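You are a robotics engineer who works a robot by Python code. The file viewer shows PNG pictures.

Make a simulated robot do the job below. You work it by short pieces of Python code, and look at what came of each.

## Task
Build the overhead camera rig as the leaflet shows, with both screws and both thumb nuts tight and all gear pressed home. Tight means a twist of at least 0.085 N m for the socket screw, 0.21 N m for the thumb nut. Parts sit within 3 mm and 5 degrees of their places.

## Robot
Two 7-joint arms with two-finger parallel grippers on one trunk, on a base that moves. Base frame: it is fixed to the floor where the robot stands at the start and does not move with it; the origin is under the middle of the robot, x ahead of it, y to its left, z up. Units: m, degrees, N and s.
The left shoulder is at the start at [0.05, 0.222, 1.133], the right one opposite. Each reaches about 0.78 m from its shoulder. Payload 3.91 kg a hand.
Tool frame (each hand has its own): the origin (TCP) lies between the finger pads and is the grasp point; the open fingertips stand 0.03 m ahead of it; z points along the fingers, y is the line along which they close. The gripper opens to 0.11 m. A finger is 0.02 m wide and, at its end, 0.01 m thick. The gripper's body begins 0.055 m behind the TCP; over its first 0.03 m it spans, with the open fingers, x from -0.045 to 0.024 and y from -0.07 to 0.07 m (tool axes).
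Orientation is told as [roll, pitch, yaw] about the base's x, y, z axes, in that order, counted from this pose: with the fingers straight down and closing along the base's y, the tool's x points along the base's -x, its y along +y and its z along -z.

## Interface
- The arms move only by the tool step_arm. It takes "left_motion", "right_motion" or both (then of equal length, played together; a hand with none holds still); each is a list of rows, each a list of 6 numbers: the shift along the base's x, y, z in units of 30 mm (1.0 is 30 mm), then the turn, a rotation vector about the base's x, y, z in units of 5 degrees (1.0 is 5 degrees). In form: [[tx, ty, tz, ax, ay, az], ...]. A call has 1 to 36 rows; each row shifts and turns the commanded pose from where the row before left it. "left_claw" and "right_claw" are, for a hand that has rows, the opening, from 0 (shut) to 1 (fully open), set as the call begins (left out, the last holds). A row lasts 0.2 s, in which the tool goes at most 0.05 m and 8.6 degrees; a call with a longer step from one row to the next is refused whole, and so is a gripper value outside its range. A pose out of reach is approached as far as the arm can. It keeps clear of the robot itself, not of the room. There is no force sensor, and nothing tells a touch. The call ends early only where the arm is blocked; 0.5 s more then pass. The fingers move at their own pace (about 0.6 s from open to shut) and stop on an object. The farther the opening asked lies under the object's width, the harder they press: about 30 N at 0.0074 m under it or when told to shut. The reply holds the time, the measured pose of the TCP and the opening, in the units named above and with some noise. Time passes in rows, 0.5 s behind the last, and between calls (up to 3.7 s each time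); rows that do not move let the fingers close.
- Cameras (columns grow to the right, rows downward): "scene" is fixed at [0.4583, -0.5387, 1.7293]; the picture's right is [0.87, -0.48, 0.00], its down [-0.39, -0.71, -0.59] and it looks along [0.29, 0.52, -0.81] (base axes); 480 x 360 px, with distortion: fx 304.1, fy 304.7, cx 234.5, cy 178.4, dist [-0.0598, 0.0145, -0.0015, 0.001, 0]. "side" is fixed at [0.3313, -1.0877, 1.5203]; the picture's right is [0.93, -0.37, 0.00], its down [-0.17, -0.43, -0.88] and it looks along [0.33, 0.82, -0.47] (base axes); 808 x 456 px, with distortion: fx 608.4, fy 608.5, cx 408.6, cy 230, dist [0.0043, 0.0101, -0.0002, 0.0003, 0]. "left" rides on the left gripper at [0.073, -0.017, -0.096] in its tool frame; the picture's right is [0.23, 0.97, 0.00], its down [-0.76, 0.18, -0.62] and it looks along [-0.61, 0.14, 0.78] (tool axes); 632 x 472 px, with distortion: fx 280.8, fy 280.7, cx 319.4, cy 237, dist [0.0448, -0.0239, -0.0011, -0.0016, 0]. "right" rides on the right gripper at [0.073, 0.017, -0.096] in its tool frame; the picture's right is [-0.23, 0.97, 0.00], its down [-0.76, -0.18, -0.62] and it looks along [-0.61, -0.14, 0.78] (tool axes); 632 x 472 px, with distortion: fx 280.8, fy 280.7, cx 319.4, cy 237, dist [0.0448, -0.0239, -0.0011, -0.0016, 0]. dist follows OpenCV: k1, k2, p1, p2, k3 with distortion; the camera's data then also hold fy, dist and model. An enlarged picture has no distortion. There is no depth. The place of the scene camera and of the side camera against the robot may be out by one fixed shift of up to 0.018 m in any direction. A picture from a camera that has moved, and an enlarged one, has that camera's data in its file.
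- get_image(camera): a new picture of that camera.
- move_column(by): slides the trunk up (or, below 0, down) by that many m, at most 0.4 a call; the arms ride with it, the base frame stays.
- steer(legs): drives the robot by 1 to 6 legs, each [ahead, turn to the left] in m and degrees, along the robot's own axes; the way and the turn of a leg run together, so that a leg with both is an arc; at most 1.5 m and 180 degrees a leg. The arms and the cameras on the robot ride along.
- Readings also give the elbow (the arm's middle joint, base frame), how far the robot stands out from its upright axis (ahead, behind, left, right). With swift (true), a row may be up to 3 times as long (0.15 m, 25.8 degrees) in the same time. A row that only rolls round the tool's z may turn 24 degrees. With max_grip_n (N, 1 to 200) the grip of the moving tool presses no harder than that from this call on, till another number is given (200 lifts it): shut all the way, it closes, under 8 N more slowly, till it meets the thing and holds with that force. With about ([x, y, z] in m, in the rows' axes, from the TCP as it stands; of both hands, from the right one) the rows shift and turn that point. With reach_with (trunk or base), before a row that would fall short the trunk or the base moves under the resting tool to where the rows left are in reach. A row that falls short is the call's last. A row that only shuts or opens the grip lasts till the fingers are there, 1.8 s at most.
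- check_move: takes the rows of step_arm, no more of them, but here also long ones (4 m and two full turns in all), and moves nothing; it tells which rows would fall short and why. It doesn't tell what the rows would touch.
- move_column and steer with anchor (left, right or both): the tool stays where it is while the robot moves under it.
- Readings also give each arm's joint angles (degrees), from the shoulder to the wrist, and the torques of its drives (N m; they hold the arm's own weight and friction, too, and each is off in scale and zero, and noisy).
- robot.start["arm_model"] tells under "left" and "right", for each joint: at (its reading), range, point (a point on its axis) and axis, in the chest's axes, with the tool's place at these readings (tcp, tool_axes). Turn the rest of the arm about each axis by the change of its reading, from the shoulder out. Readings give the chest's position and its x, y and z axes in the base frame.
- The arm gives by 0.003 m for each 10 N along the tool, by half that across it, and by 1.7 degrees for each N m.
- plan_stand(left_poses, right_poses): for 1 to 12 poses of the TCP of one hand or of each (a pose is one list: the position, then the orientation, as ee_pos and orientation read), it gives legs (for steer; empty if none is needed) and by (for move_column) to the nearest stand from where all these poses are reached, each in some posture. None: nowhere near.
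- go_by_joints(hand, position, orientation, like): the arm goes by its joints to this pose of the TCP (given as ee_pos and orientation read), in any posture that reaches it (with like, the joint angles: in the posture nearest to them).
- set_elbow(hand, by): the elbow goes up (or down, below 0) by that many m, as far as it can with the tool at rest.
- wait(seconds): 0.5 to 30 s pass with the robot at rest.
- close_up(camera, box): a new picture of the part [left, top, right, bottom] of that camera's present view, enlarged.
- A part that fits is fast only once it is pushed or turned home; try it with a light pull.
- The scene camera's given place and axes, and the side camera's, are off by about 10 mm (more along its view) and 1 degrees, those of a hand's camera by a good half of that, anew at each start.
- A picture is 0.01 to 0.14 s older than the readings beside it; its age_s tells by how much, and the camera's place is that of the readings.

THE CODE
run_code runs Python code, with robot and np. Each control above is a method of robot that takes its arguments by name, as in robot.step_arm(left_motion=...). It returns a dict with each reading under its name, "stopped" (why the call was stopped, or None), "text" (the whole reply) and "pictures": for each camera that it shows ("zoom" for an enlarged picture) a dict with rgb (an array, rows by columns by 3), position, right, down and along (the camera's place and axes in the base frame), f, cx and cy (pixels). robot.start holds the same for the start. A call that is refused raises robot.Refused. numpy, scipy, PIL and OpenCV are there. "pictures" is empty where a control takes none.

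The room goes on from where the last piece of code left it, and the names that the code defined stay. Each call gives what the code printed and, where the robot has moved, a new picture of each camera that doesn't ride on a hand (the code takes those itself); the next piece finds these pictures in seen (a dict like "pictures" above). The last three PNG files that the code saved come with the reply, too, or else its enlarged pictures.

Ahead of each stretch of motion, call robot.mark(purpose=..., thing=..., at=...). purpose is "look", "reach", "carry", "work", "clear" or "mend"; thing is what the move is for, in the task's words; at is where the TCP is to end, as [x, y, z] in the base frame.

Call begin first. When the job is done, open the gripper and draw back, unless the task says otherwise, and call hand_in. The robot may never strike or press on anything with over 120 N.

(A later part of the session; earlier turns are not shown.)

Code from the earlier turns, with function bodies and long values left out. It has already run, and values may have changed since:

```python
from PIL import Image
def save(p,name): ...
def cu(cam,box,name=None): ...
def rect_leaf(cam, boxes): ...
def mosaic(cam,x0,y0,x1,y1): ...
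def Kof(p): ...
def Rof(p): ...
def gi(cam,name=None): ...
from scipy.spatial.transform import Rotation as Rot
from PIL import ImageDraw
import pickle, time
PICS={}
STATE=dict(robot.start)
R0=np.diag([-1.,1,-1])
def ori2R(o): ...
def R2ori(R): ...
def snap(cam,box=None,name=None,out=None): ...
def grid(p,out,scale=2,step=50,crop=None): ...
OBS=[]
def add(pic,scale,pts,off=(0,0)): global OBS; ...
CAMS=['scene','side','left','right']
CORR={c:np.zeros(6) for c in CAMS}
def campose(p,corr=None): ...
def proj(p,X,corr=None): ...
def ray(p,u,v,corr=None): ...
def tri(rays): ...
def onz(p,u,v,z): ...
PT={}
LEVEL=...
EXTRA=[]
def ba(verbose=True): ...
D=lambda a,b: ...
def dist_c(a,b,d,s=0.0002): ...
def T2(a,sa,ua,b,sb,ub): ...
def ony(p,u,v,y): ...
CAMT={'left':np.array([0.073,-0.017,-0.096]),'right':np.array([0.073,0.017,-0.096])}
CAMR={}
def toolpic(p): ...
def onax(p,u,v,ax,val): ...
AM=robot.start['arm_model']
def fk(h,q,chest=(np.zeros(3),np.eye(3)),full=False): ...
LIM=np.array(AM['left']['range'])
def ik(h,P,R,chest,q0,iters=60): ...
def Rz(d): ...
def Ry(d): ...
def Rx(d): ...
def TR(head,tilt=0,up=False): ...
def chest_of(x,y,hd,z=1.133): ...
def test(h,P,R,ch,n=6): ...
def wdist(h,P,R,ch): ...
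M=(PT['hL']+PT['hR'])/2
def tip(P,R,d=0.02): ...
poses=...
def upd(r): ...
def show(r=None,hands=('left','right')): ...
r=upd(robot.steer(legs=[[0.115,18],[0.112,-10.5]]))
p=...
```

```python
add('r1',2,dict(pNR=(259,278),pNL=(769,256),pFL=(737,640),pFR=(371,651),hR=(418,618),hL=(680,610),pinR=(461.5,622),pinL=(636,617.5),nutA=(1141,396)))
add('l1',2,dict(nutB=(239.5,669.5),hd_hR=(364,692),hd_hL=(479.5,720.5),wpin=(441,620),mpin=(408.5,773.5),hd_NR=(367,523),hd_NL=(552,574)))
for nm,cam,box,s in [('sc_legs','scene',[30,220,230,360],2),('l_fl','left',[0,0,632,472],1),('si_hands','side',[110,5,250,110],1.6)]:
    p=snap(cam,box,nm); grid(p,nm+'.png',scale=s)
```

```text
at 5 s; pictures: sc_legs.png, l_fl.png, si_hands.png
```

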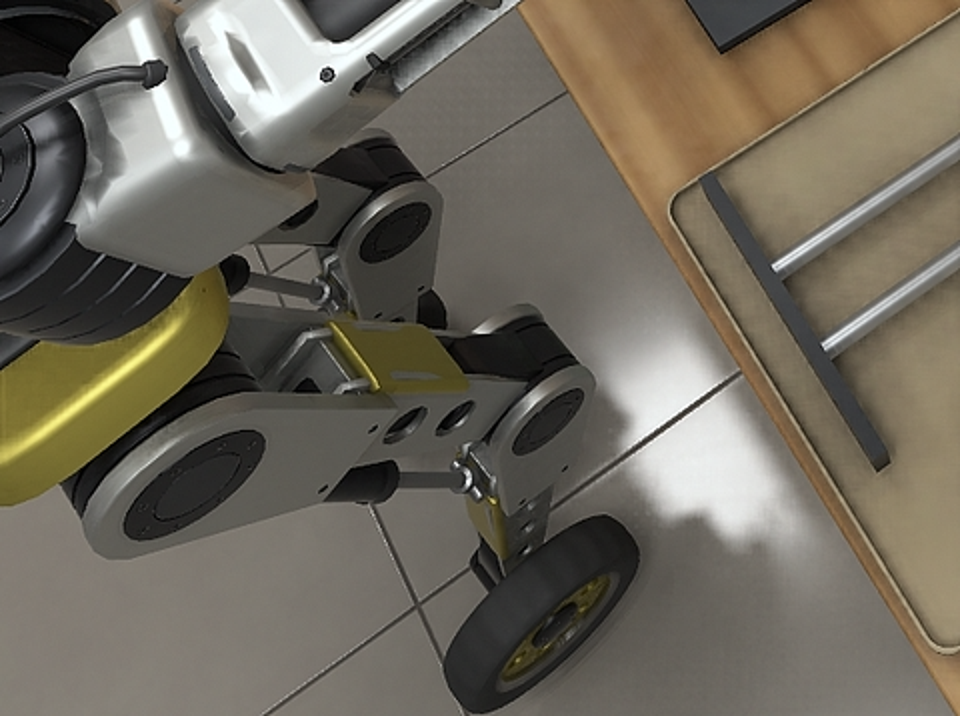

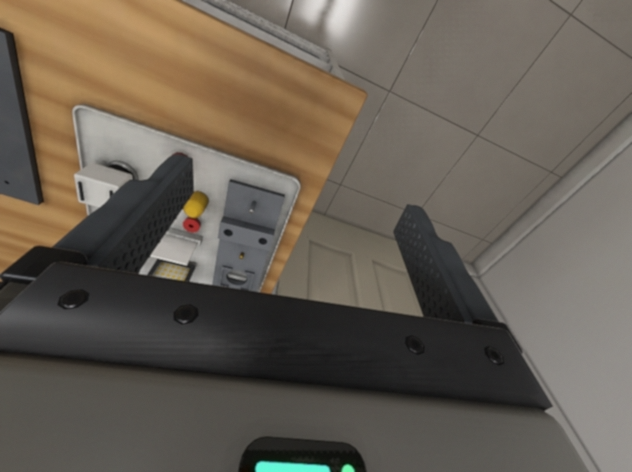

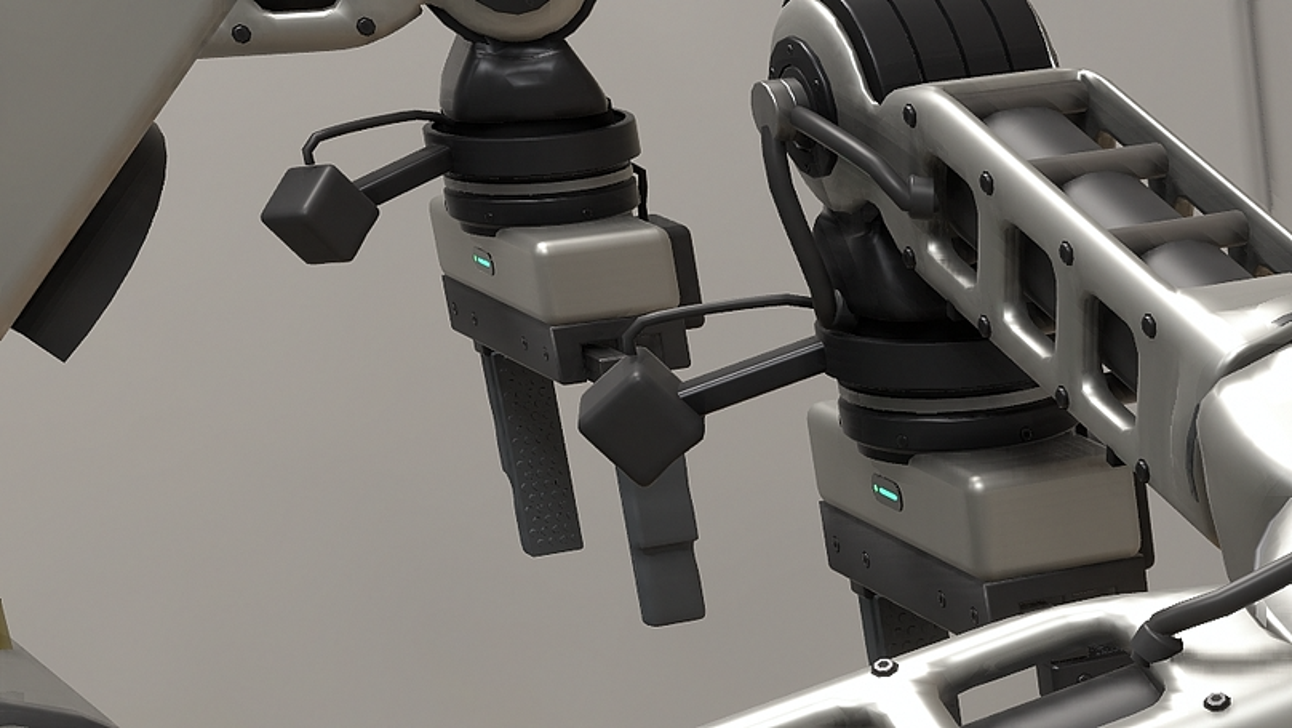

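```python
r=upd(robot.steer(legs=[[0.0,-9.8],[0.065,0]]));show();print(r['stands out'],r['chest axes'])
def uv(P): return Rz(-7.8)@np.array(P)
print(uv(r['chest position']))
```

```text
t 7.8 stopped stopped in leg 2: the robot was blocked (the scanner: something stands in the base's way); the commanded pose is now the measured one base [0.1162, 0.022, 7.8] chest [0.1168, 0.0191, 1.194]
left [0.4332, 0.507, 1.1385] [0.0, 0.0, 7.8] open 0.1098 q [-11.3, 115.5, 15.8, 97.2, 115.2, -89.9, 13.2] tq [7.01, 8.91, 4.82, -2.01, 0.01, -0.03, 0.0] elb [0.1441, 0.5156, 1.3196]
right [0.4555, 0.0703, 1.1497] [0.2, 0.0, 7.8] open 0.11 q [99.7, 12.8, -71.8, 102.7, -75.7, 107.3, -86.3] tq [12.22, 1.2, 4.61, -1.45, 0.12, -0.09, -0.02] elb [0.4889, -0.2012, 1.2486]
[0.424, 0.293, 0.555, 0.327] [[0.9908, 0.1353, 0.0], [-0.1353, 0.9908, 0.0], [0.0, 0.0, 1.0]]
[0.1183 0.0031 1.194 ]
at 8 s; pictures: scene, side
```

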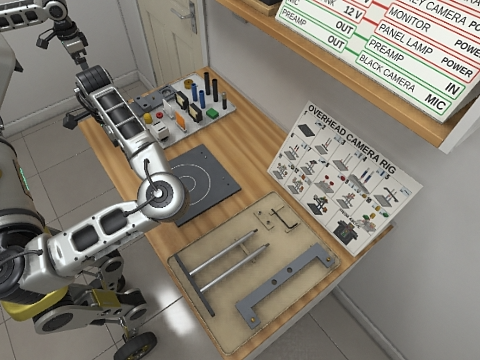

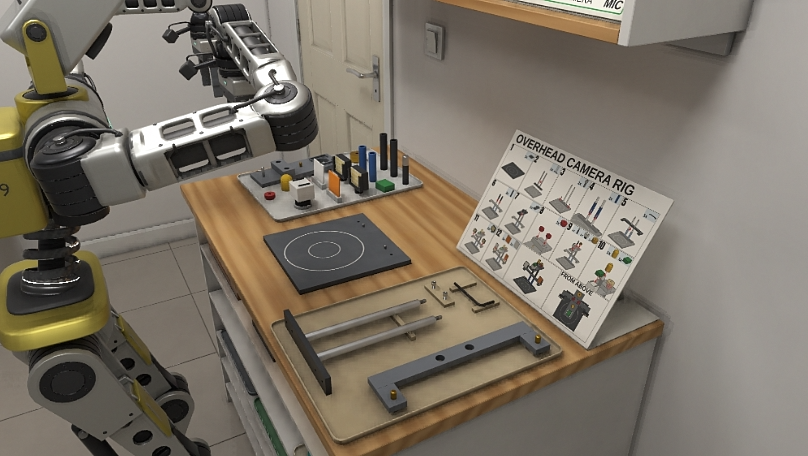

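```python
for nm,cam,box,s in [('r2','right',[0,60,632,400],2.2),('l2','left',[0,100,632,400],2.2),('si_h2','side',[150,15,250,110],1.6)]:
    p=snap(cam,box,nm); grid(p,nm+'.png',scale=s,crop=(0,60,632,410) if cam!='side' else (150,0,658,455))
    print(p['f'],p['cx'],p['cy'])
```

```text
283.7 317.6 241.2
283.7 317.6 231.0
2917.1 1403.2 1029.5
at 8 s; pictures: r2.png, l2.png, si_h2.png
```

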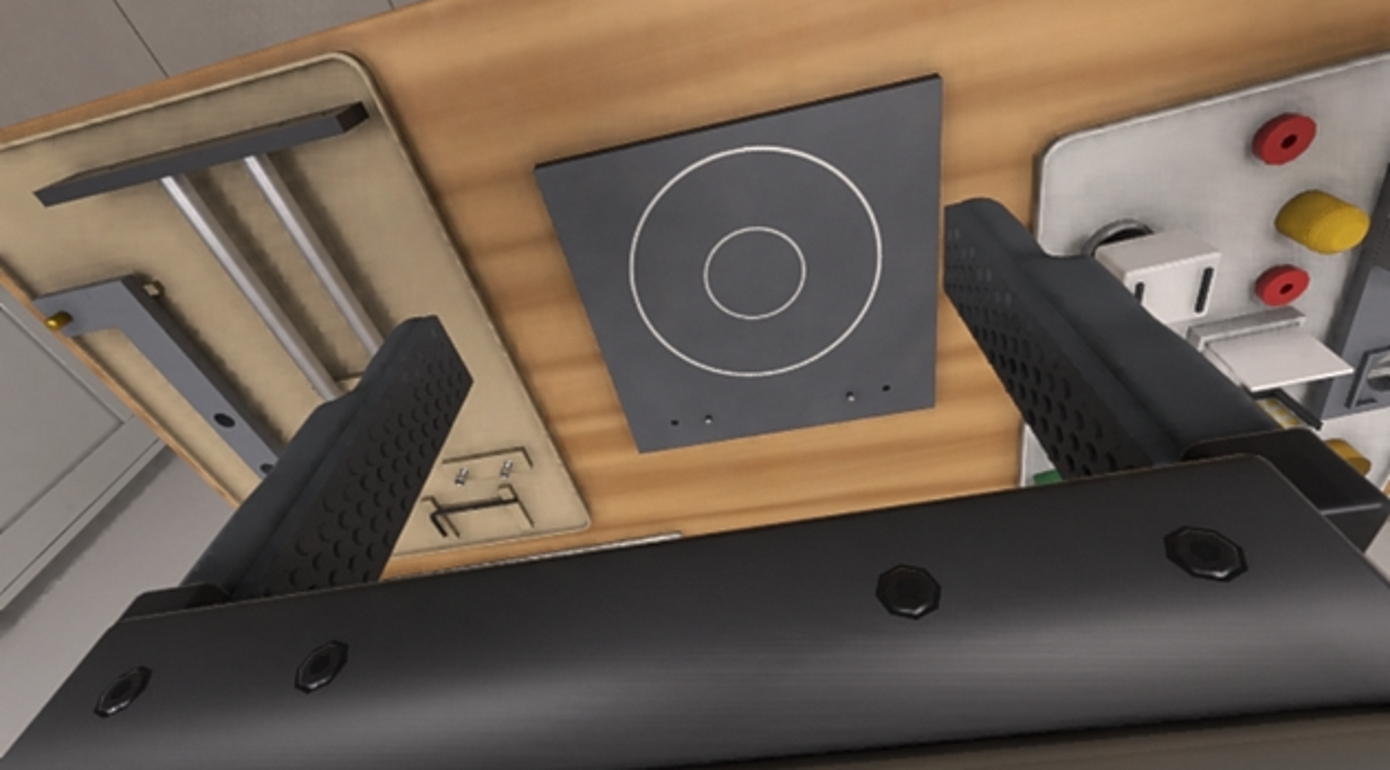

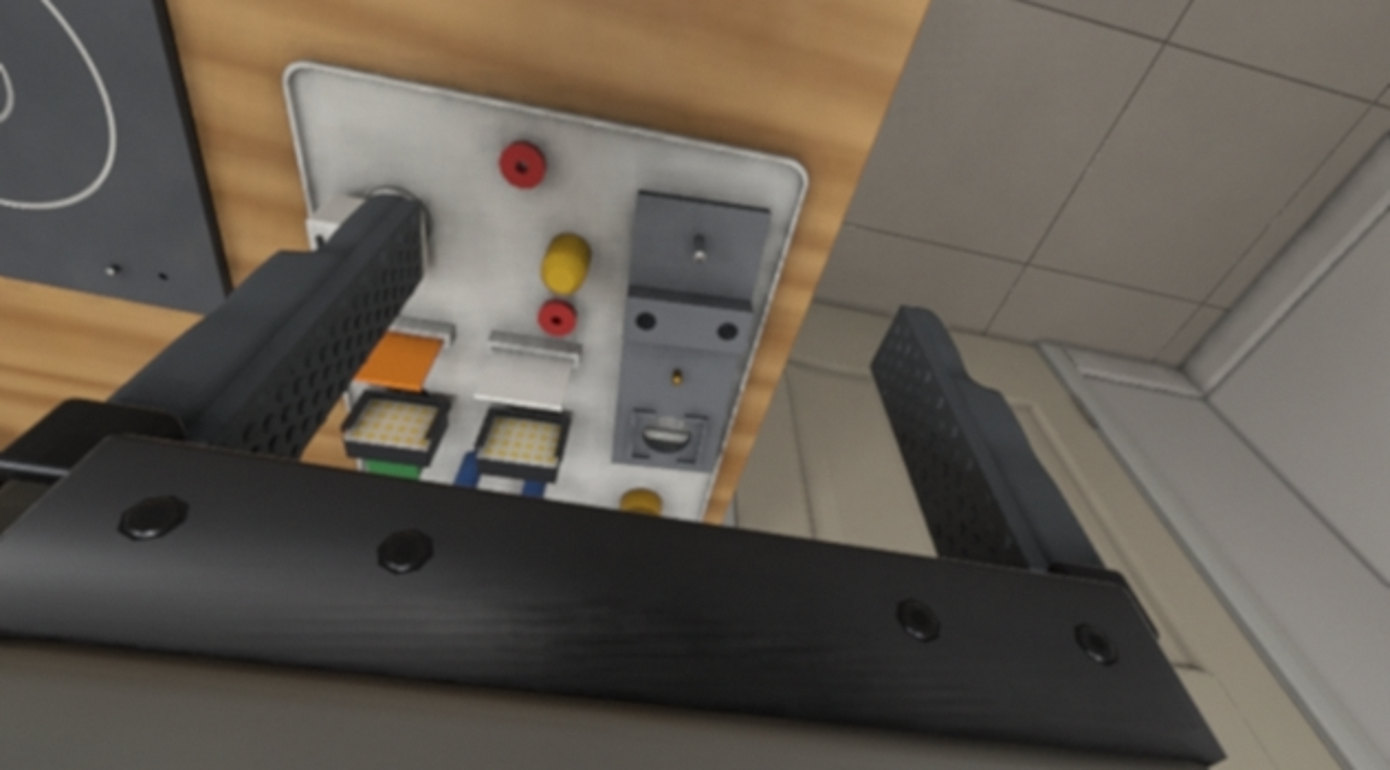

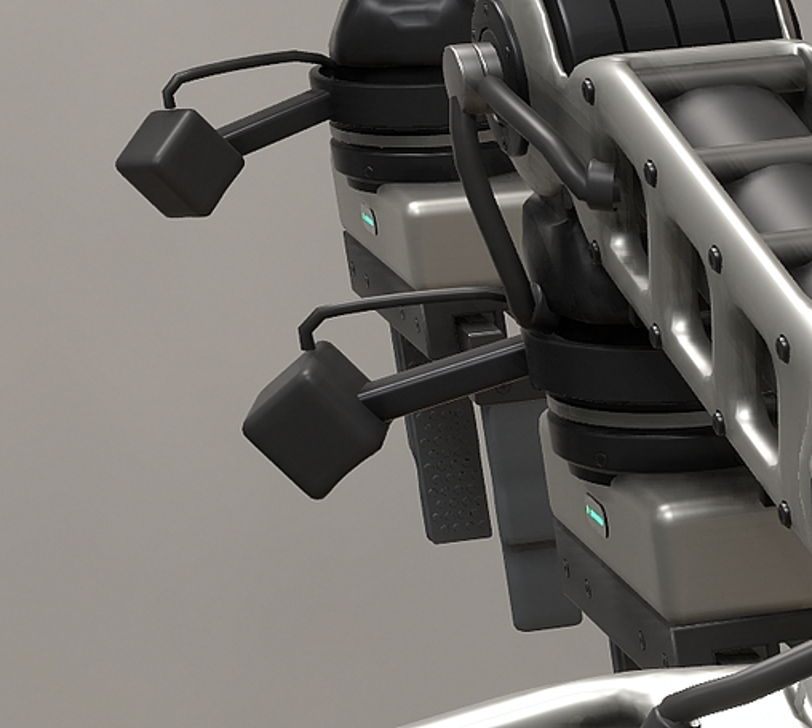

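```python
EP={0.0:{h:(np.array(robot.start[h+'_ee_pos']),ori2R(robot.start[h+'_orientation']),robot.start[h+'_opening']) for h in('left','right')},
 4.9:{'left':(np.array([0.3472,0.5537,1.1376]),ori2R([0,-0.1,17.5]),0.1098),'right':(np.array([0.4408,0.1267,1.1504]),ori2R([0.1,0,17.5]),0.11)}}
def rec_epoch():
    EP[STATE['t']]={h:(np.array(STATE[h+'_ee_pos']),ori2R(STATE[h+'_orientation']),STATE[h+'_opening']) for h in('left','right')}
rec_epoch()
for k,p in PICS.items():
    p['t']=4.9 if k in('r1','l1','si_hands','l_fl','sc_legs') else 7.8 if k in('r2','l2','si_h2') else 0.0
def upd(r):
    STATE.update({k:v for k,v in r.items() if k not in('pictures',)});rec_epoch();return r
def snap(cam,box=None,name=None,out=None):
    if box is None: p=robot.get_image(camera=cam)['pictures'][cam]
    else: p=robot.close_up(camera=cam,box=[int(round(b)) for b in box])['pictures']['zoom']
    p=dict(p); p['cam']=cam; p['t']=STATE['t']
    if name: PICS[name]=p
    if out: save(p,out)
    return p
def ortho(R): U,_,Vt=np.linalg.svd(R);return U@Vt
for h,ks in(('left',['l_t1','l1','l2']),('right',['r_plate','r1','r2'])):
    for k in ks:
        p=PICS[k];P,R,_=EP[p['t']][h];print(h,R.T@(p['position']-P),np.degrees(Rot.from_matrix(CAMR[h].T@R.T@ortho(Rof(p).T)).as_rotvec()))
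add('r2',2.2,dict(pNR=(535,170),pNL=(943,80),pFL=(934,407),pFR=(638,453),hR=(674.5,422.5),hL=(886,387.5),pinR=(709,421),pinL=(851,398.5),nutA=(1290,141),nutB=(1288,288),f_tNR=(34,193),f_tFR=(46,207),bar_h1=(224,420),scrA=(508,473),scrB=(461,481)),off=(0,60))
add('l2',2.2,dict(nutA=(521,166.5),nutB=(556,320),hd_hR=(645.5,321),hd_hL=(727.5,331),hL=(163,276),pinL=(110,272),mpin=(677,381),wpin=(699,255)),off=(0,60))
add('r2',2.2,{'right:s1':(122.5,691),'right:s2':(321,666.5),'right:s3':(908.5,591.5),'right:s4':(1206,554)},off=(0,60))
add('l2',2.2,{'left:s1':(153,517.5),'left:s2':(404.5,551),'left:s3':(917.5,620.5),'left:s4':(1096,643.5)},off=(0,60))
add('r1',2,{'right:A+':(271,481),'right:A-':(317,567),'right:B+':(911,345),'right:B-':(910,450)})
add('l1',2,{'left:A+':(246,446),'left:A-':(250,553),'left:B+':(961,600),'left:B-':(915,690)})
add('si_hands',1.6,{'left:s4':(454,310),'left:s3':(475,319),'left:s2':(524,344),'left:s1':(546,355),'right:s4':(835,546),'right:s3':(866,559),'right:s2':(942,599),'right:s1':(973,615),'left:B+':(526,556),'left:B-':(582,548)})
add('si_h2',1.6,{'left:B+':(429,545),'left:B-':(491,538),'right:s4':(567,568),'right:s3':(588,587),'right:s2':(642,640)},off=(150,0))
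add('sc_lh',2,{})
HP={}   # (hand,t) -> correction of the read pose
SHAPE=np.array([0.024,0.0446,0.0245,-0.064,0.009,0.0,0.029])
def toolpt(n,op,S):
    xs,y1,y2,zs,a,b,zt=S
    return np.array({'s1':(xs,-y1,zs),'s2':(xs,-y2,zs),'s3':(xs,y2,zs),'s4':(xs,y1,zs),'A+':(a,-op/2-b,zt),'A-':(-a,-op/2-b,zt),'B+':(a,op/2+b,zt),'B-':(-a,op/2+b,zt)}[n])
def rv(v):
    v=np.asarray(v,float);t=np.linalg.norm(v)
    if t<1e-12: return np.eye(3)
    k=v/t;K=np.array([[0,-k[2],k[1]],[k[2],0,-k[0]],[-k[1],k[0],0]]);return np.eye(3)+np.sin(t)*K+(1-np.cos(t))*K@K
def handpose(h,t=None,hp=None):
    t=STATE['t'] if t is None else t
    P,R,_=EP[t][h];d=(HP if hp is None else hp).get((h,t))
    if d is None: return P,R
    return P+d[:3],rv(d[3:])@R
def campose(p,corr=None,hp=None):
    c=(CORR if corr is None else corr)[p['cam']]
    if p['cam'] in CAMT:
        P,Rh=p['hand'] if 'hand' in p else handpose(p['cam'],p['t'],hp)
        pos=P+Rh@CAMT[p['cam']];R=Rh@CAMR[p['cam']]
    else:
        if 'Ro' not in p: p['Ro']=ortho(Rof(p).T)
        R=p['Ro'];pos=np.array(p['position'],float)
    return pos+R@c[:3],R@rv(c[3:])
def proj(p,X,corr=None,hp=None):
    pos,R=campose(p,corr,hp)
    q=(np.atleast_2d(X)-pos)@R
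    x=q[:,0]/q[:,2];y=q[:,1]/q[:,2]
    if p.get('dist') is not None:
        k1,k2,p1,p2,k3=p['dist'];r2=x*x+y*y;f=1+k1*r2+k2*r2*r2+k3*r2**3
        x,y=x*f+2*p1*x*y+p2*(r2+2*x*x),y*f+p1*(r2+2*y*y)+2*p2*x*y
    uv=np.c_[p['f']*x+p['cx'],p.get('fy',p['f'])*y+p['cy']]
    return uv[0] if np.ndim(X)==1 else uv
from scipy.sparse import lil_matrix
def ba(verbose=True):
    global SHAPE
    names=sorted({o[1] for o in OBS if ':' not in o[1]})
    names=[n for n in names if len({(PICS[o[0]]['cam'],PICS[o[0]]['t'] if PICS[o[0]]['cam'] in CAMT else 0) for o in OBS if o[1]==n})>=2]
    obs=[o for o in OBS if o[1] in names or ':' in o[1]]
    X0=np.array([PT[n] if n in PT else tri([ray(PICS[o[0]],o[2],o[3]) for o in obs if o[1]==n]) for n in names])
    idx={n:i for i,n in enumerate(names)}
    pics=sorted({o[0] for o in obs})
    eps=sorted({(PICS[k]['cam'],PICS[k]['t']) for k in pics if PICS[k]['cam'] in CAMT}|{(o[1].split(':')[0],PICS[o[0]]['t']) for o in obs if ':' in o[1]})
    G={k:[o for o in obs if o[0]==k] for k in pics}
    UV={k:np.array([o[2:4] for o in G[k]]) for k in pics}
    SG={k:np.array([(1.5 if o[1][-1] in'+-' else 0.7) if ':' in o[1] else 0.5 for o in G[k]])[:,None]*(1.0 if PICS[k]['cam'] not in CAMT else max(1.0,PICS[k]['f']/900)) for k in pics}
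    n0=24+7;n1=n0+6*len(eps)
    def un(x):
        return {c:x[6*i:6*i+6] for i,c in enumerate(CAMS)},x[24:31],{e:x[n0+6*i:n0+6*i+6] for i,e in enumerate(eps)},x[n1:].reshape(-1,3)
    def picres(k,corr,S,hp,X):
        p=PICS[k];Y=[]
        for o in G[k]:
            if ':' in o[1]:
                h,n=o[1].split(':');P,R=handpose(h,p['t'],hp);Y.append(P+R@toolpt(n,EP[p['t']][h][2],S))
            else: Y.append(X[idx[o[1]]])
        return proj(p,np.array(Y),corr,hp)-UV[k]
    def res(x):
        corr,S,hp,X=un(x);r=[(picres(k,corr,S,hp,X)/SG[k]).ravel() for k in pics]
        for c in CAMS:
            r.append(corr[c]/(np.array([.012,.012,.015,.012,.012,.012]) if c in('scene','side') else np.array([.005,.005,.005,.008,.008,.008])))
        r.append((S-np.array([0.0245,0.0446,0.0245,-0.064,0.009,0.0,0.029]))/np.array([.0006,.003,.003,.003,.001,.0005,.001]))
        for e in eps: r.append(hp[e]/np.array([.0005]*3+[.001]*3))
        for g in LEVEL:
            z=np.array([X[idx[n],2] for n in g if n in idx])
            if len(z)>1: r.append((z-z.mean())/0.0002)
        Pn={n:X[idx[n]] for n in names}
        for e in EXTRA: r.append(np.atleast_1d(e(corr,Pn)))
        return np.concatenate(r)
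    x=np.r_[np.concatenate([CORR[c] for c in CAMS]),SHAPE,np.concatenate([HP.get(e,np.zeros(6)) for e in eps]),X0.ravel()]
    for it in range(5):
        r=res(x);J=np.array([(res(x+1e-6*e)-r)/1e-6 for e in np.eye(len(x))]).T
        w=1/np.sqrt(np.sqrt(1+(r/2)**2))
        dx=np.linalg.lstsq(J*w[:,None],-r*w,rcond=None)[0];x=x+dx
        if np.abs(dx).max()<3e-5: break
    C=np.linalg.inv((J*w[:,None]).T@(J*w[:,None]));sd=np.sqrt(np.diag(C))
    corr,S,hp,X=un(x);sc,sS,_,sX=un(sd)
    CORR.update({c:corr[c].copy() for c in CAMS});PT.update({n:X[idx[n]].copy() for n in names});HP.update({e:hp[e].copy() for e in eps});SHAPE=S.copy()
    if verbose:
        for c in CAMS: print(c,np.round(CORR[c][:3]*1000,1),np.round(np.degrees(CORR[c][3:]),2),'sd',np.round(sc[c][:3]*1000,1),np.round(np.degrees(sc[c][3:]),2))
        print('shape',S*1000,'hL',PT['hL'],'sd',sX[idx['hL']]*1000)
        out=[]
        for k in pics:
            n=np.linalg.norm(picres(k,corr,S,hp,X),axis=1)
            if n.max()>1.5 or verbose>1: out.append('%s %.2f (%s %.1f)'%(k,np.sqrt((n**2).mean()),G[k][n.argmax()][1],n.max()))
        print('; '.join(out))
        print('hp',{e:np.round(np.r_[hp[e][:3]*1000,np.degrees(hp[e][3:])],2).tolist() for e in eps[-3:]})
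t0=time.time();ba(2);print(time.time()-t0)
for n in ['pNL','pFR','hL','hR','pinL','pinR','f_tNL','f_tNR','f_tFL','f_bNR','f_h1','f_h4','tipL','tipR','scrA','scrB']: print(n,PT[n])
```

```text
left [ 0.0738 -0.0159 -0.096 ] [ 0.1175 -0.0461 -0.044 ]
left [ 0.0736 -0.0156 -0.097 ] [-0.0358  0.0117  0.0121]
left [ 0.0738 -0.0158 -0.0944] [-0.0011 -0.0021  0.0578]
right [ 0.0725  0.0173 -0.0944] [-0.0198 -0.1098  0.0843]
right [ 0.0739  0.016  -0.094 ] [-0.0636 -0.0666  0.042 ]
right [ 0.0738  0.0166 -0.0953] [-0.0623 -0.1872 -0.0438]
scene [  0.3 -14.1   1.6] [-0.86 -0.42 -0.19] sd [1.6 1.7 1.3] [0.09 0.08 0.07]
side [  6.5 -11.1  -3.8] [-0.53 -0.32 -0.34] sd [1.4 1.3 1.4] [0.05 0.06 0.06]
left [ 7.   1.1 -3.4] [ 0.06  0.39 -0.12] sd [0.2 0.6 0.9] [0.08 0.08 0.06]
right [3.7 2.3 5.8] [ 0.09 -0.31 -0.16] sd [0.2 0.6 0.9] [0.08 0.07 0.05]
shape [ 23.2416  46.1516  25.3457 -64.5584   9.5503   0.8258  29.1979] hL [0.7134 0.2032 0.8311] sd [0.5619 0.6692 1.0865]
l1 1.09 (left:A- 2.6); l2 0.33 (wpin 0.8); l_plate 0.14 (pNL 0.1); l_t1 0.53 (foam 1.3); r1 0.52 (right:A- 1.2); r2 0.67 (pNL 1.5); r_m 0.36 (f_tNR 0.7); r_plate 0.33 (pNR 0.4); sc_b 0.94 (bar_p1 1.2); sc_k 0.47 (kb_FR 0.8); sc_m 0.57 (bar_p1 1.0); sc_plate 0.40 (pFR 0.6); sc_t1 0.53 (hd_bNR 1.0); sc_t2 0.17 (mic 0.4); si_h2 1.48 (left:B+ 2.6); si_hands 1.35 (left:B+ 3.8); si_k 0.26 (kb_FR 0.5); si_m 0.32 (tipR 0.7); si_plate 0.16 (pNL 0.2); si_t1 0.48 (nutA 1.1); si_t2 0.14 (wt 0.3)
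hp {('right', 0.0): [-0.16, -0.07, -0.49, 0.07, 0.03, -0.05], ('right', 4.9): [0.81, 0.1, -0.15, -0.01, -0.01, 0.03], ('right', 7.8): [-0.3, -0.16, 0.65, -0.07, -0.02, -0.02]}
6.205111980438232
pNL [0.4802 0.216  0.8309]
pFR [ 0.7692 -0.0117  0.831 ]
hL [0.7134 0.2032 0.8311]
hR [0.7348 0.0244 0.831 ]
pinL [0.717  0.1734 0.839 ]
pinR [0.7315 0.0547 0.838 ]
f_tNL [ 0.4611 -0.1394  0.8592]
f_tNR [ 0.4867 -0.3481  0.8593]
f_tFL [ 0.4709 -0.1386  0.8593]
f_bNR [ 0.4866 -0.3485  0.8233]
f_h1 [ 0.4628 -0.1543  0.8413]
f_h4 [ 0.4845 -0.3336  0.8412]
tipL [ 0.7323 -0.1832  0.8412]
tipR [ 0.7394 -0.2433  0.8416]
scrA [ 0.7703 -0.1338  0.8449]
scrB [ 0.7761 -0.1774  0.845 ]
at 8 s; pictures: none, as the robot has not moved
```

```python
from scipy.spatial.transform import Slerp
CMD={}
def sync(h):
    CMD[h]=(np.array(STATE[h+'_ee_pos']),ori2R(STATE[h+'_orientation']))
def ang(Ra,Rb): return np.degrees(np.linalg.norm(Rot.from_matrix(Rb@Ra.T).as_rotvec()))
def sample(start,wps,smooth=1.5):
    "wps: (P,R,v mm/row[,w deg/row]); gives the poses of the rows"
    Ps=[np.array(start[0])];Rs=[start[1]];ts=[0.]
    for w in wps:
        P=np.array(w[0],float);R=w[1];v=w[2] if len(w)>2 else 35;om=w[3] if len(w)>3 else 7.5
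        ts.append(ts[-1]+max(np.linalg.norm(P-Ps[-1])*1000/v,ang(Rs[-1],R)/om,1e-3));Ps.append(P);Rs.append(R)
    T=ts[-1];n=max(1,int(np.ceil(T+smooth-1e-6)));k=(T+smooth)/n
    sl=Slerp(ts,Rot.from_matrix(np.array(Rs)));Ps=np.array(Ps);out=[]
    for i in range(1,n+1):
        tt=np.clip(i*k-np.linspace(0,smooth,9),0,T)
        out.append((np.array([np.interp(tt,ts,Ps[:,j]).mean() for j in range(3)]),sl(tt).mean().as_matrix()))
    return out
def rows_of(start,poses):
    P0,Ra=start;rows=[]
    for P,R in poses:
        rows.append([float(x) for x in np.r_[(P-P0)/0.03,np.degrees(Rot.from_matrix(R@Ra.T).as_rotvec())/5]]);P0,Ra=P,R
    return rows
def resid(h):
    P,R,_=EP[STATE['t']][h];return np.round((P-CMD[h][0])*1000,1),np.round(np.degrees(Rot.from_matrix(R@CMD[h][1].T).as_rotvec()),2)
LOG=[]
def play(h,poses,claw=None,quiet=False,**kw):
    for i in range(0,len(poses),36):
        ps=poses[i:i+36];a={h+'_motion':rows_of(CMD[h],ps)}
        if claw is not None and i==0: a[h+'_claw']=float(np.clip(claw/0.11,0,1))
        r=upd(robot.step_arm(**a,**kw));CMD[h]=ps[-1]
        LOG.append((h,CMD[h],dict(STATE)))
        if r['stopped']:
            print('STOPPED',r['stopped']);show(hands=(h,));sync(h);raise RuntimeError('stopped')
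    if not quiet: brief(h,len(poses))
def brief(h,n=0):
    s=STATE;print('t%.1f n%d'%(s['t'],n),h,s[h+'_ee_pos'],'res',*resid(h),'op %.1f'%(s[h+'_opening']*1000),'q',[round(x) for x in s[h+'_joint angles']],'tq',s[h+'_joint torques'],'elb',np.round(s[h+'_elbow'],2),'cz',s['chest position'][2])
def go(h,wps,claw=None,smooth=1.5,**kw): play(h,sample(CMD[h],wps,smooth),claw,**kw)
def grip(h,w,**kw): play(h,[CMD[h]],w,**kw)
def chk(h,wps,start=None):
    ps=[]
    if start is not None: ps=[start]
    ps+=[(np.array(w[0]),w[1]) for w in wps]
    r=robot.check_move(**{h+'_motion':rows_of(CMD[h],ps)});print(r['text']);return r
def chest(): return np.array(STATE['chest position']),np.array(STATE['chest axes']).T
robot.mark(purpose='reach',thing='mast (turn the right shoulder toward it)',at=STATE['right_ee_pos'])
r=upd(robot.steer(legs=[[0,25]],anchor='right'));show();sync('left');sync('right')
print(fk('right',STATE['right_joint angles'],chest())[0],fk('left',STATE['left_joint angles'],chest())[0])
YAW=6.85
E=Rz(YAW)@np.array([1.,0,0]);N=Rz(YAW)@np.array([0,1.,0]);Z=np.array([0,0,1.])
foot=(PT['f_tNL']+PT['f_tNR'])/2;foot[2]=0.8412
Rp=TR(YAW,-35);G=foot+0.068*E;Pp=G-0.018*Rp[:,2]
M=(PT['hL']+PT['hR'])/2
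Rq=TR(YAW,55);Pq=M+0.068*Z-0.018*Rq[:,2]
chk('right',[(Pp+0.07*Z,Rp),(Pp,Rp),(Pp+0.1*Z,Rp),(Pq+0.08*Z-0.08*E-0.1*N,TR(YAW,30)),(Pq+0.03*Z,Rq),(Pq,Rq)])
```

```text
t 12.1 stopped None base [0.1152, 0.0197, 32.9] chest [0.1169, 0.019, 1.194]
left [0.1989, 0.5942, 1.137] [-0.1, -0.1, 32.9] open 0.1098 q [-11.4, 115.4, 15.9, 97.2, 115.1, -89.8, 13.4] tq [7.08, 8.76, 4.82, -2.05, 0.03, 0.03, 0.03] elb [-0.0643, 0.4822, 1.3189]
right [0.4559, 0.07, 1.1493] [0.2, 0.0, 7.8] open 0.11 q [98.0, 42.0, -66.2, 124.1, -67.8, 109.8, -67.8] tq [9.44, 0.25, 3.92, -1.38, 0.11, -0.05, -0.08] elb [0.5725, -0.1701, 1.2301]
[0.4545 0.0694 1.1506] [0.1987 0.5946 1.1386]
every row is in reach
at 12 s; pictures: scene, side
```

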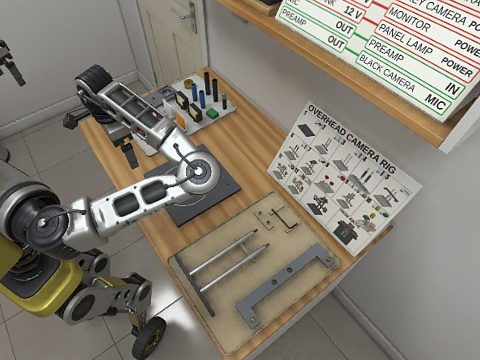

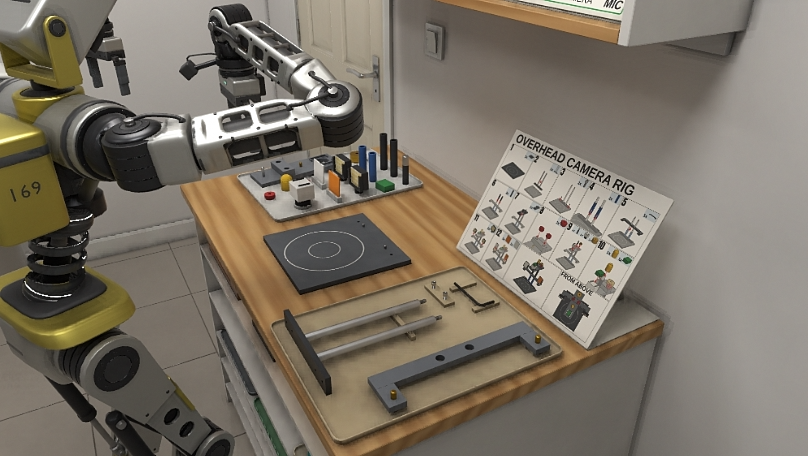

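```python
def around(cam,X,half,name=None,scale=2,marks=None,save_=True):
    "enlarged picture around the world point X; half: half width in m"
    base=BASE[cam] if cam not in CAMT else dict(BASE[cam],t=STATE['t'])
    pos,R=campose(base);d=(np.array(X)-pos)@R[:,2];c=proj(base,np.array(X,float))
    H,W=base['rgb'].shape[:2];hw=max(half*base['f']/d,W/12.);hh=hw*H/W
    c=np.clip(c,[hw,hh],[W-hw,H-hh]) if hw<W/2 else np.array([W/2,H/2])
    hw=min(hw,W/2);hh=min(hh,H/2)
    p=snap(cam,[c[0]-hw,c[1]-hh,c[0]+hw,c[1]+hh],name)
    if save_: draw(p,(name or cam)+'.png',scale,marks)
    return p
def draw(p,out,scale=2,marks=None,crop=None):
    im=Image.fromarray(p['rgb']);w,h=im.size
    if crop is None: crop=(0,0,w,h)
    im=im.crop(crop).resize((int((crop[2]-crop[0])*scale),int((crop[3]-crop[1])*scale)),Image.BICUBIC);d=ImageDraw.Draw(im)
    for X in (marks or []):
        X=np.array(X,float);q=(proj(p,X)+0.5-np.array(crop[:2]))*scale
        if X.ndim==1: d.ellipse([q[0]-2,q[1]-2,q[0]+2,q[1]+2],fill=(255,0,255))
        else: d.line([tuple(a) for a in q],fill=(0,255,0),width=1)
    im.save(out)
def circ(C,r,R=np.eye(3),n=40):
    a=np.linspace(0,2*np.pi,n+1);return np.array(C)+r*(np.outer(np.cos(a),R[:,0])+np.outer(np.sin(a),R[:,1]))
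BASE={c:snap(c) for c in CAMS}
robot.mark(purpose='reach',thing='mast',at=Pp.tolist())
go('right',[(Pp+0.15*Z+0.05*N,TR(YAW,-28),40),(Pp+0.045*Z,Rp,25)],claw=0.10)
p=snap('right',[0,0,632,472],'r3');draw(p,'r3.png',2,[PT[k] for k in('f_tFL','f_tFR','f_tNL','f_tNR','pNR')],crop=(0,0,632,330))
around('side',Pp+0.04*Z,0.13,'si3',1.5)
```

```text
t15.3 n14 right [0.5502, -0.234, 0.9015] res [-1.5  0.4  0.6] [ 0.02  0.51 -0.01] op 100.0 q [62, 90, -89, 98, -75, 94, -148] tq [5.1, 7.53, 3.96, 0.23, 0.35, 0.26, -0.01] elb [ 0.46 -0.38  1.18] cz 1.1944
at 15 s; pictures: scene, side, r3.png, si3.png
```

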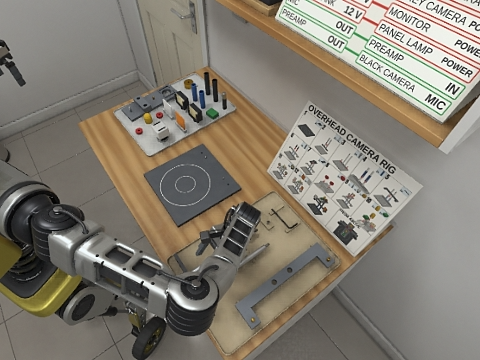

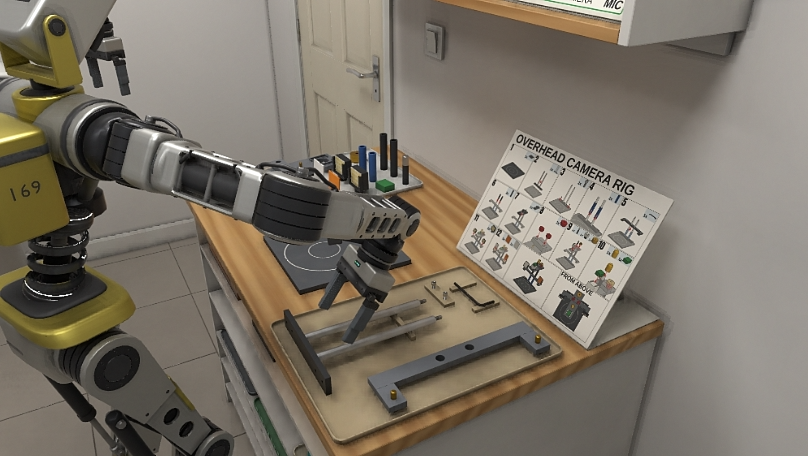

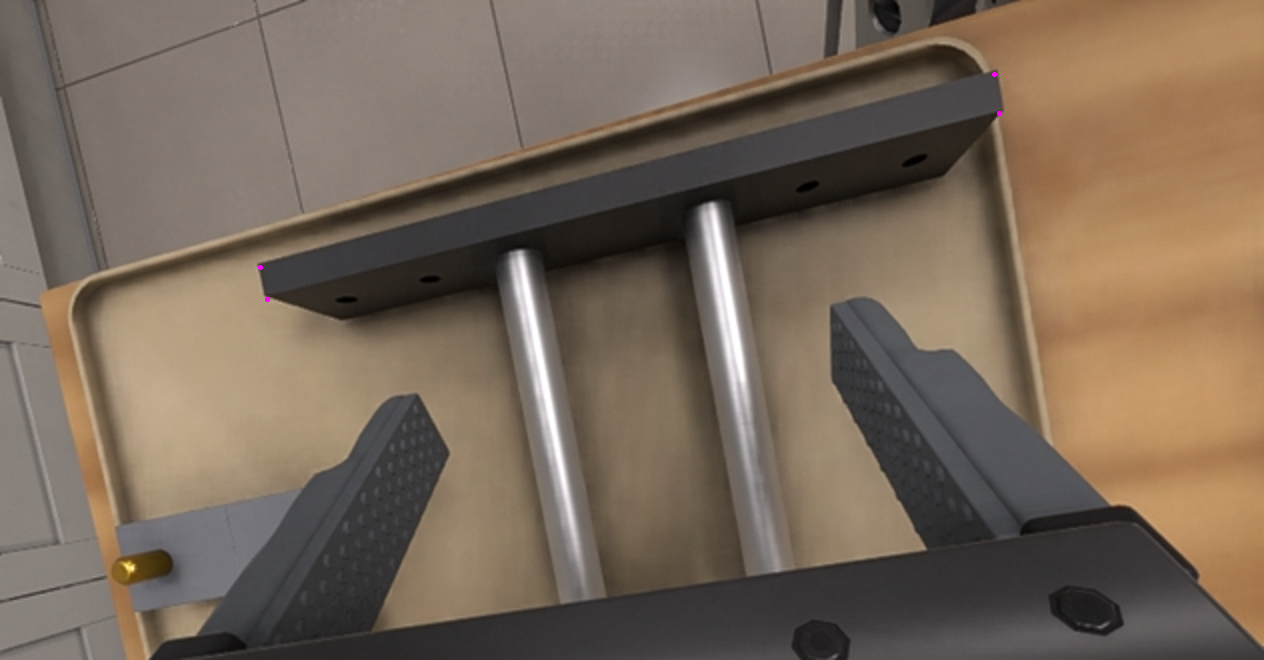

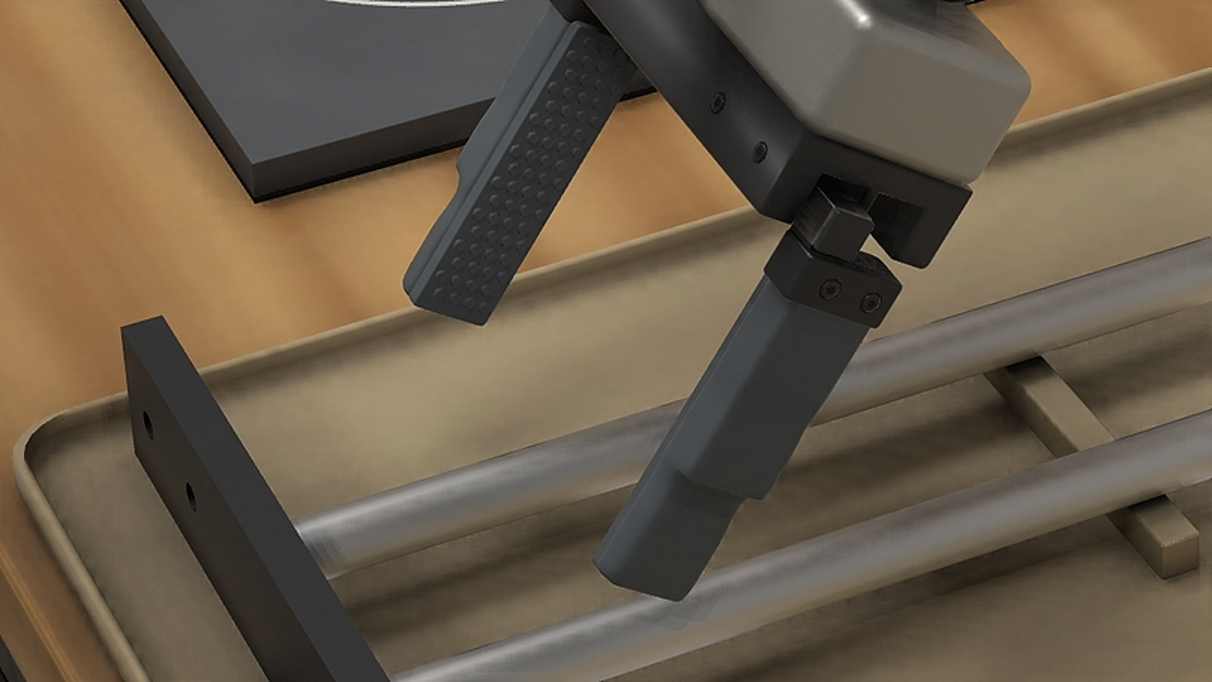

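```python
add('r3',2,dict(f_tNR=(259,264),f_tFR=(266,297),f_tNL=(997,70),f_tFL=(1002,111),f_bFR=(342,320),bar_p1=(124,571)))
add('r3',2,{'right:A+':(416,394),'right:A-':(450,454),'right:B+':(831,305),'right:B-':(832,384)})
add('si3',1.5,{'right:s2':(717.5,102),'right:s1':(759.5,152),'right:B+':(415,303),'right:B-':(484,326)})
ba()
foot=(PT['f_tNL']+PT['f_tNR'])/2;foot[2]=PT['f_h1'][2];print(foot)
G=foot+0.068*E;Pp=G-0.018*Rp[:,2]
go('right',[(Pp+0.001*E,Rp,14)])
grip('right',0.0)
p=snap('right',[0,0,632,472],'r4');draw(p,'r4.png',2,None,crop=(0,0,632,330))
```

```text
scene [ -0.5 -14.    1.6] [-0.83 -0.4  -0.2 ] sd [1.5 1.6 1. ] [0.09 0.08 0.06]
side [  5.9 -11.8  -3.4] [-0.53 -0.31 -0.35] sd [1.2 1.1 1. ] [0.04 0.05 0.05]
left [ 7.   1.2 -4. ] [ 0.04  0.39 -0.13] sd [0.2 0.5 0.7] [0.08 0.07 0.06]
right [3.7 2.5 5.2] [ 0.06 -0.29 -0.18] sd [0.1 0.5 0.6] [0.07 0.06 0.05]
shape [ 23.3738  46.2637  25.404  -65.1099   9.6601   0.9321  28.8295] hL [0.7132 0.2034 0.8319] sd [0.4881 0.5339 0.8497]
l1 1.19 (left:A- 3.0); r3 0.83 (right:B- 2.2); si_h2 1.32 (left:B+ 2.4); si_hands 1.38 (left:B+ 3.8)
hp {('right', 4.9): [0.76, 0.17, -0.07, -0.01, -0.01, 0.02], ('right', 7.8): [-0.36, -0.11, 0.74, -0.07, -0.02, -0.03], ('right', 15.3): [0.11, -0.19, -0.37, -0.0, -0.02, 0.04]}
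[ 0.4737 -0.2435  0.8422]
t16.6 n5 right [0.5525, -0.2324, 0.8567] res [ 0.   1.7 -0.3] [-0.06  0.5   0.05] op 100.0 q [58, 85, -91, 94, -76, 87, -151] tq [5.28, 8.36, 4.28, 0.08, 0.41, 0.27, -0.03] elb [ 0.47 -0.37  1.17] cz 1.1944
t17.6 n1 right [0.5525, -0.2326, 0.8567] res [ 0.   1.5 -0.3] [-0.19  0.18  0.17] op 74.8 q [58, 85, -91, 94, -76, 87, -151] tq [5.71, 8.39, 3.77, 0.49, 0.48, 0.33, -0.02] elb [ 0.47 -0.37  1.17] cz 1.1944
at 18 s; pictures: scene, side, r4.png
```

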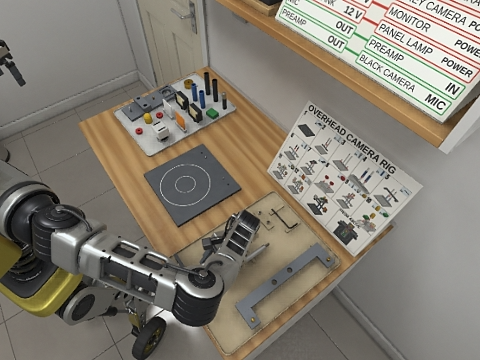

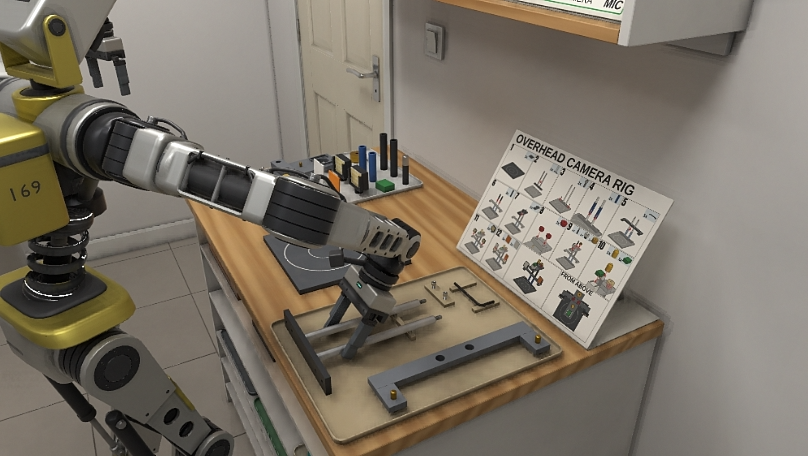

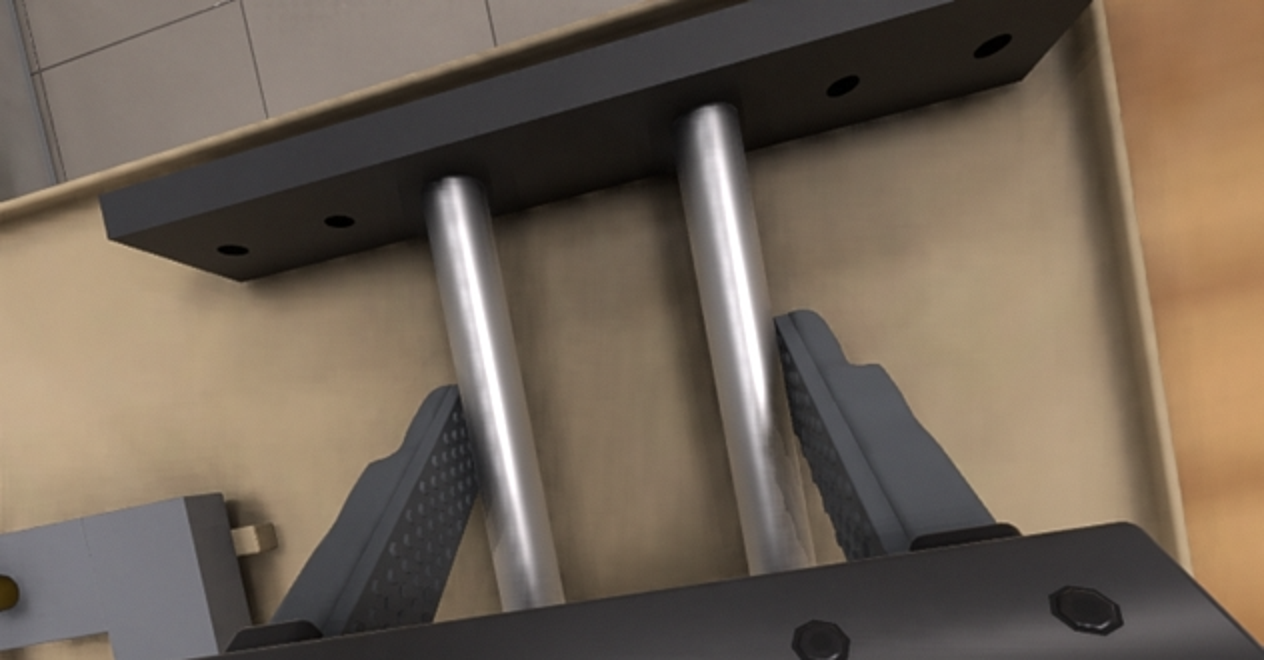

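```python
robot.mark(purpose='carry',thing='mast',at=Pq.tolist())
go('right',[(Pp+0.02*Z,TR(YAW,-33),12),(Pp+0.07*Z+0.01*N,TR(YAW,-18),25,5)])
p=snap('right',[0,0,632,472],'r5');draw(p,'r5.png',2,None,crop=(0,0,632,330))
```

```text
t19.4 n7 right [0.5495, -0.2252, 0.9271] res [-0.8 -0.9  0.1] [ 0.35  0.24 -0.07] op 74.8 q [64, 101, -85, 115, -82, 84, -141] tq [4.45, 7.16, 5.11, 0.37, 0.64, 0.16, -0.03] elb [ 0.42 -0.41  1.21] cz 1.1902
at 19 s; pictures: scene, side, r5.png
```

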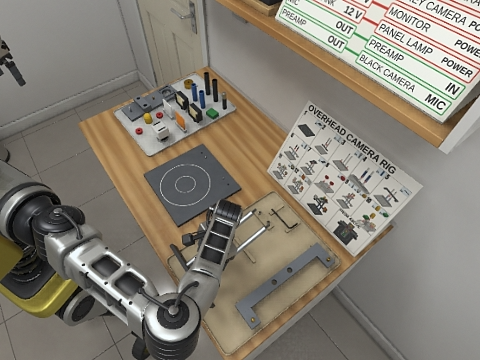

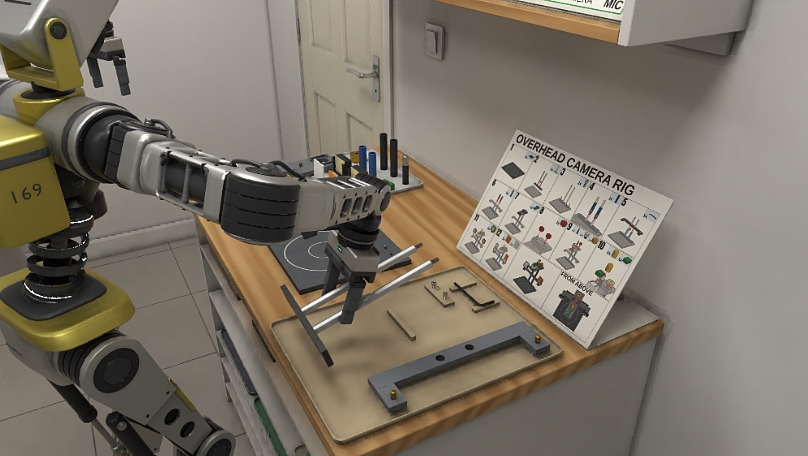

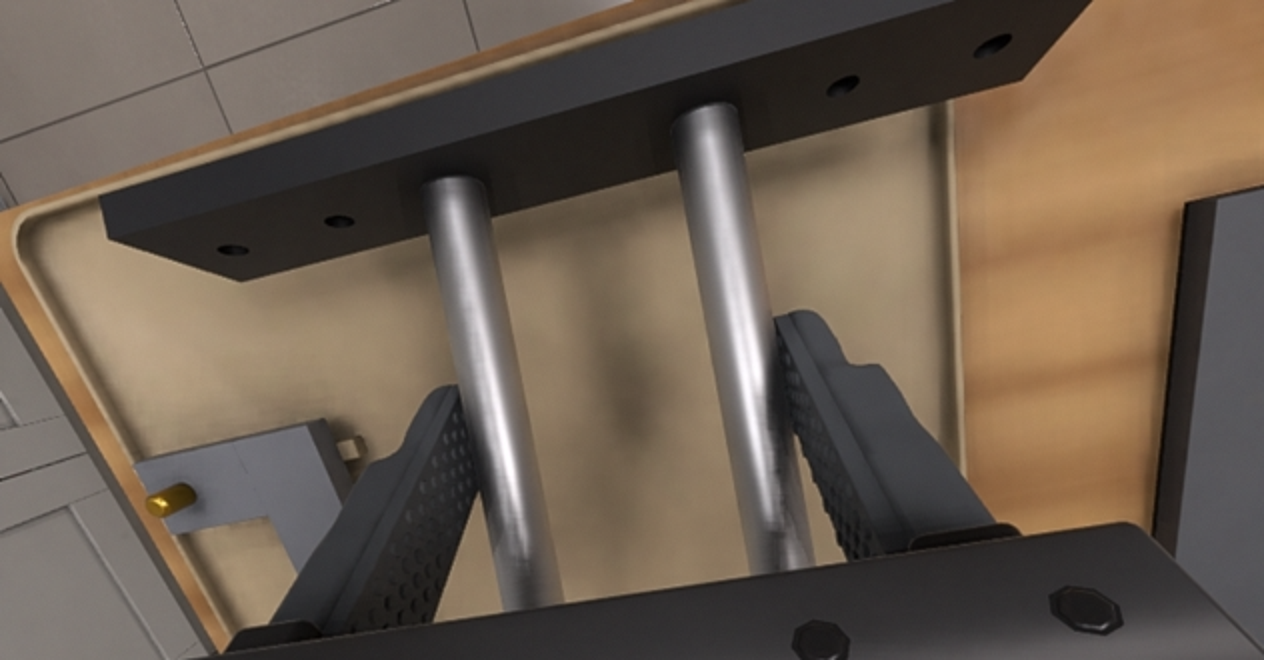

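```python
M=(PT['hL']+PT['hR'])/2
Pq=M+0.068*Z-0.018*Rq[:,2]
go('right',[(Pq+0.06*Z-0.07*E-0.15*N,TR(YAW,25),35,7),(Pq+0.045*Z,Rq,28,6),(Pq+0.02*Z,Rq,12)])
p=snap('right',[0,0,632,472],'r6');draw(p,'r6.png',2.4,[PT[k] for k in('pinL','pinR','hL','hR','pFL','pFR')],crop=(0,0,632,230))
around('side',M+0.015*Z,0.11,'si6',2)
around('scene',M+0.015*Z,0.12,'sc6',2.6)
```

```text
t23.0 n16 right [0.7079, 0.1133, 0.9302] res [-1.3  1.1 -0.1] [ 0.13  0.42 -0.2 ] op 74.8 q [71, 44, -95, 104, -164, 81, -79] tq [14.34, 0.68, 5.74, 1.02, -1.69, 0.07, -0.01] elb [ 0.57 -0.18  1.12] cz 1.1935
at 23 s; pictures: scene, side, r6.png, si6.png, sc6.png
```

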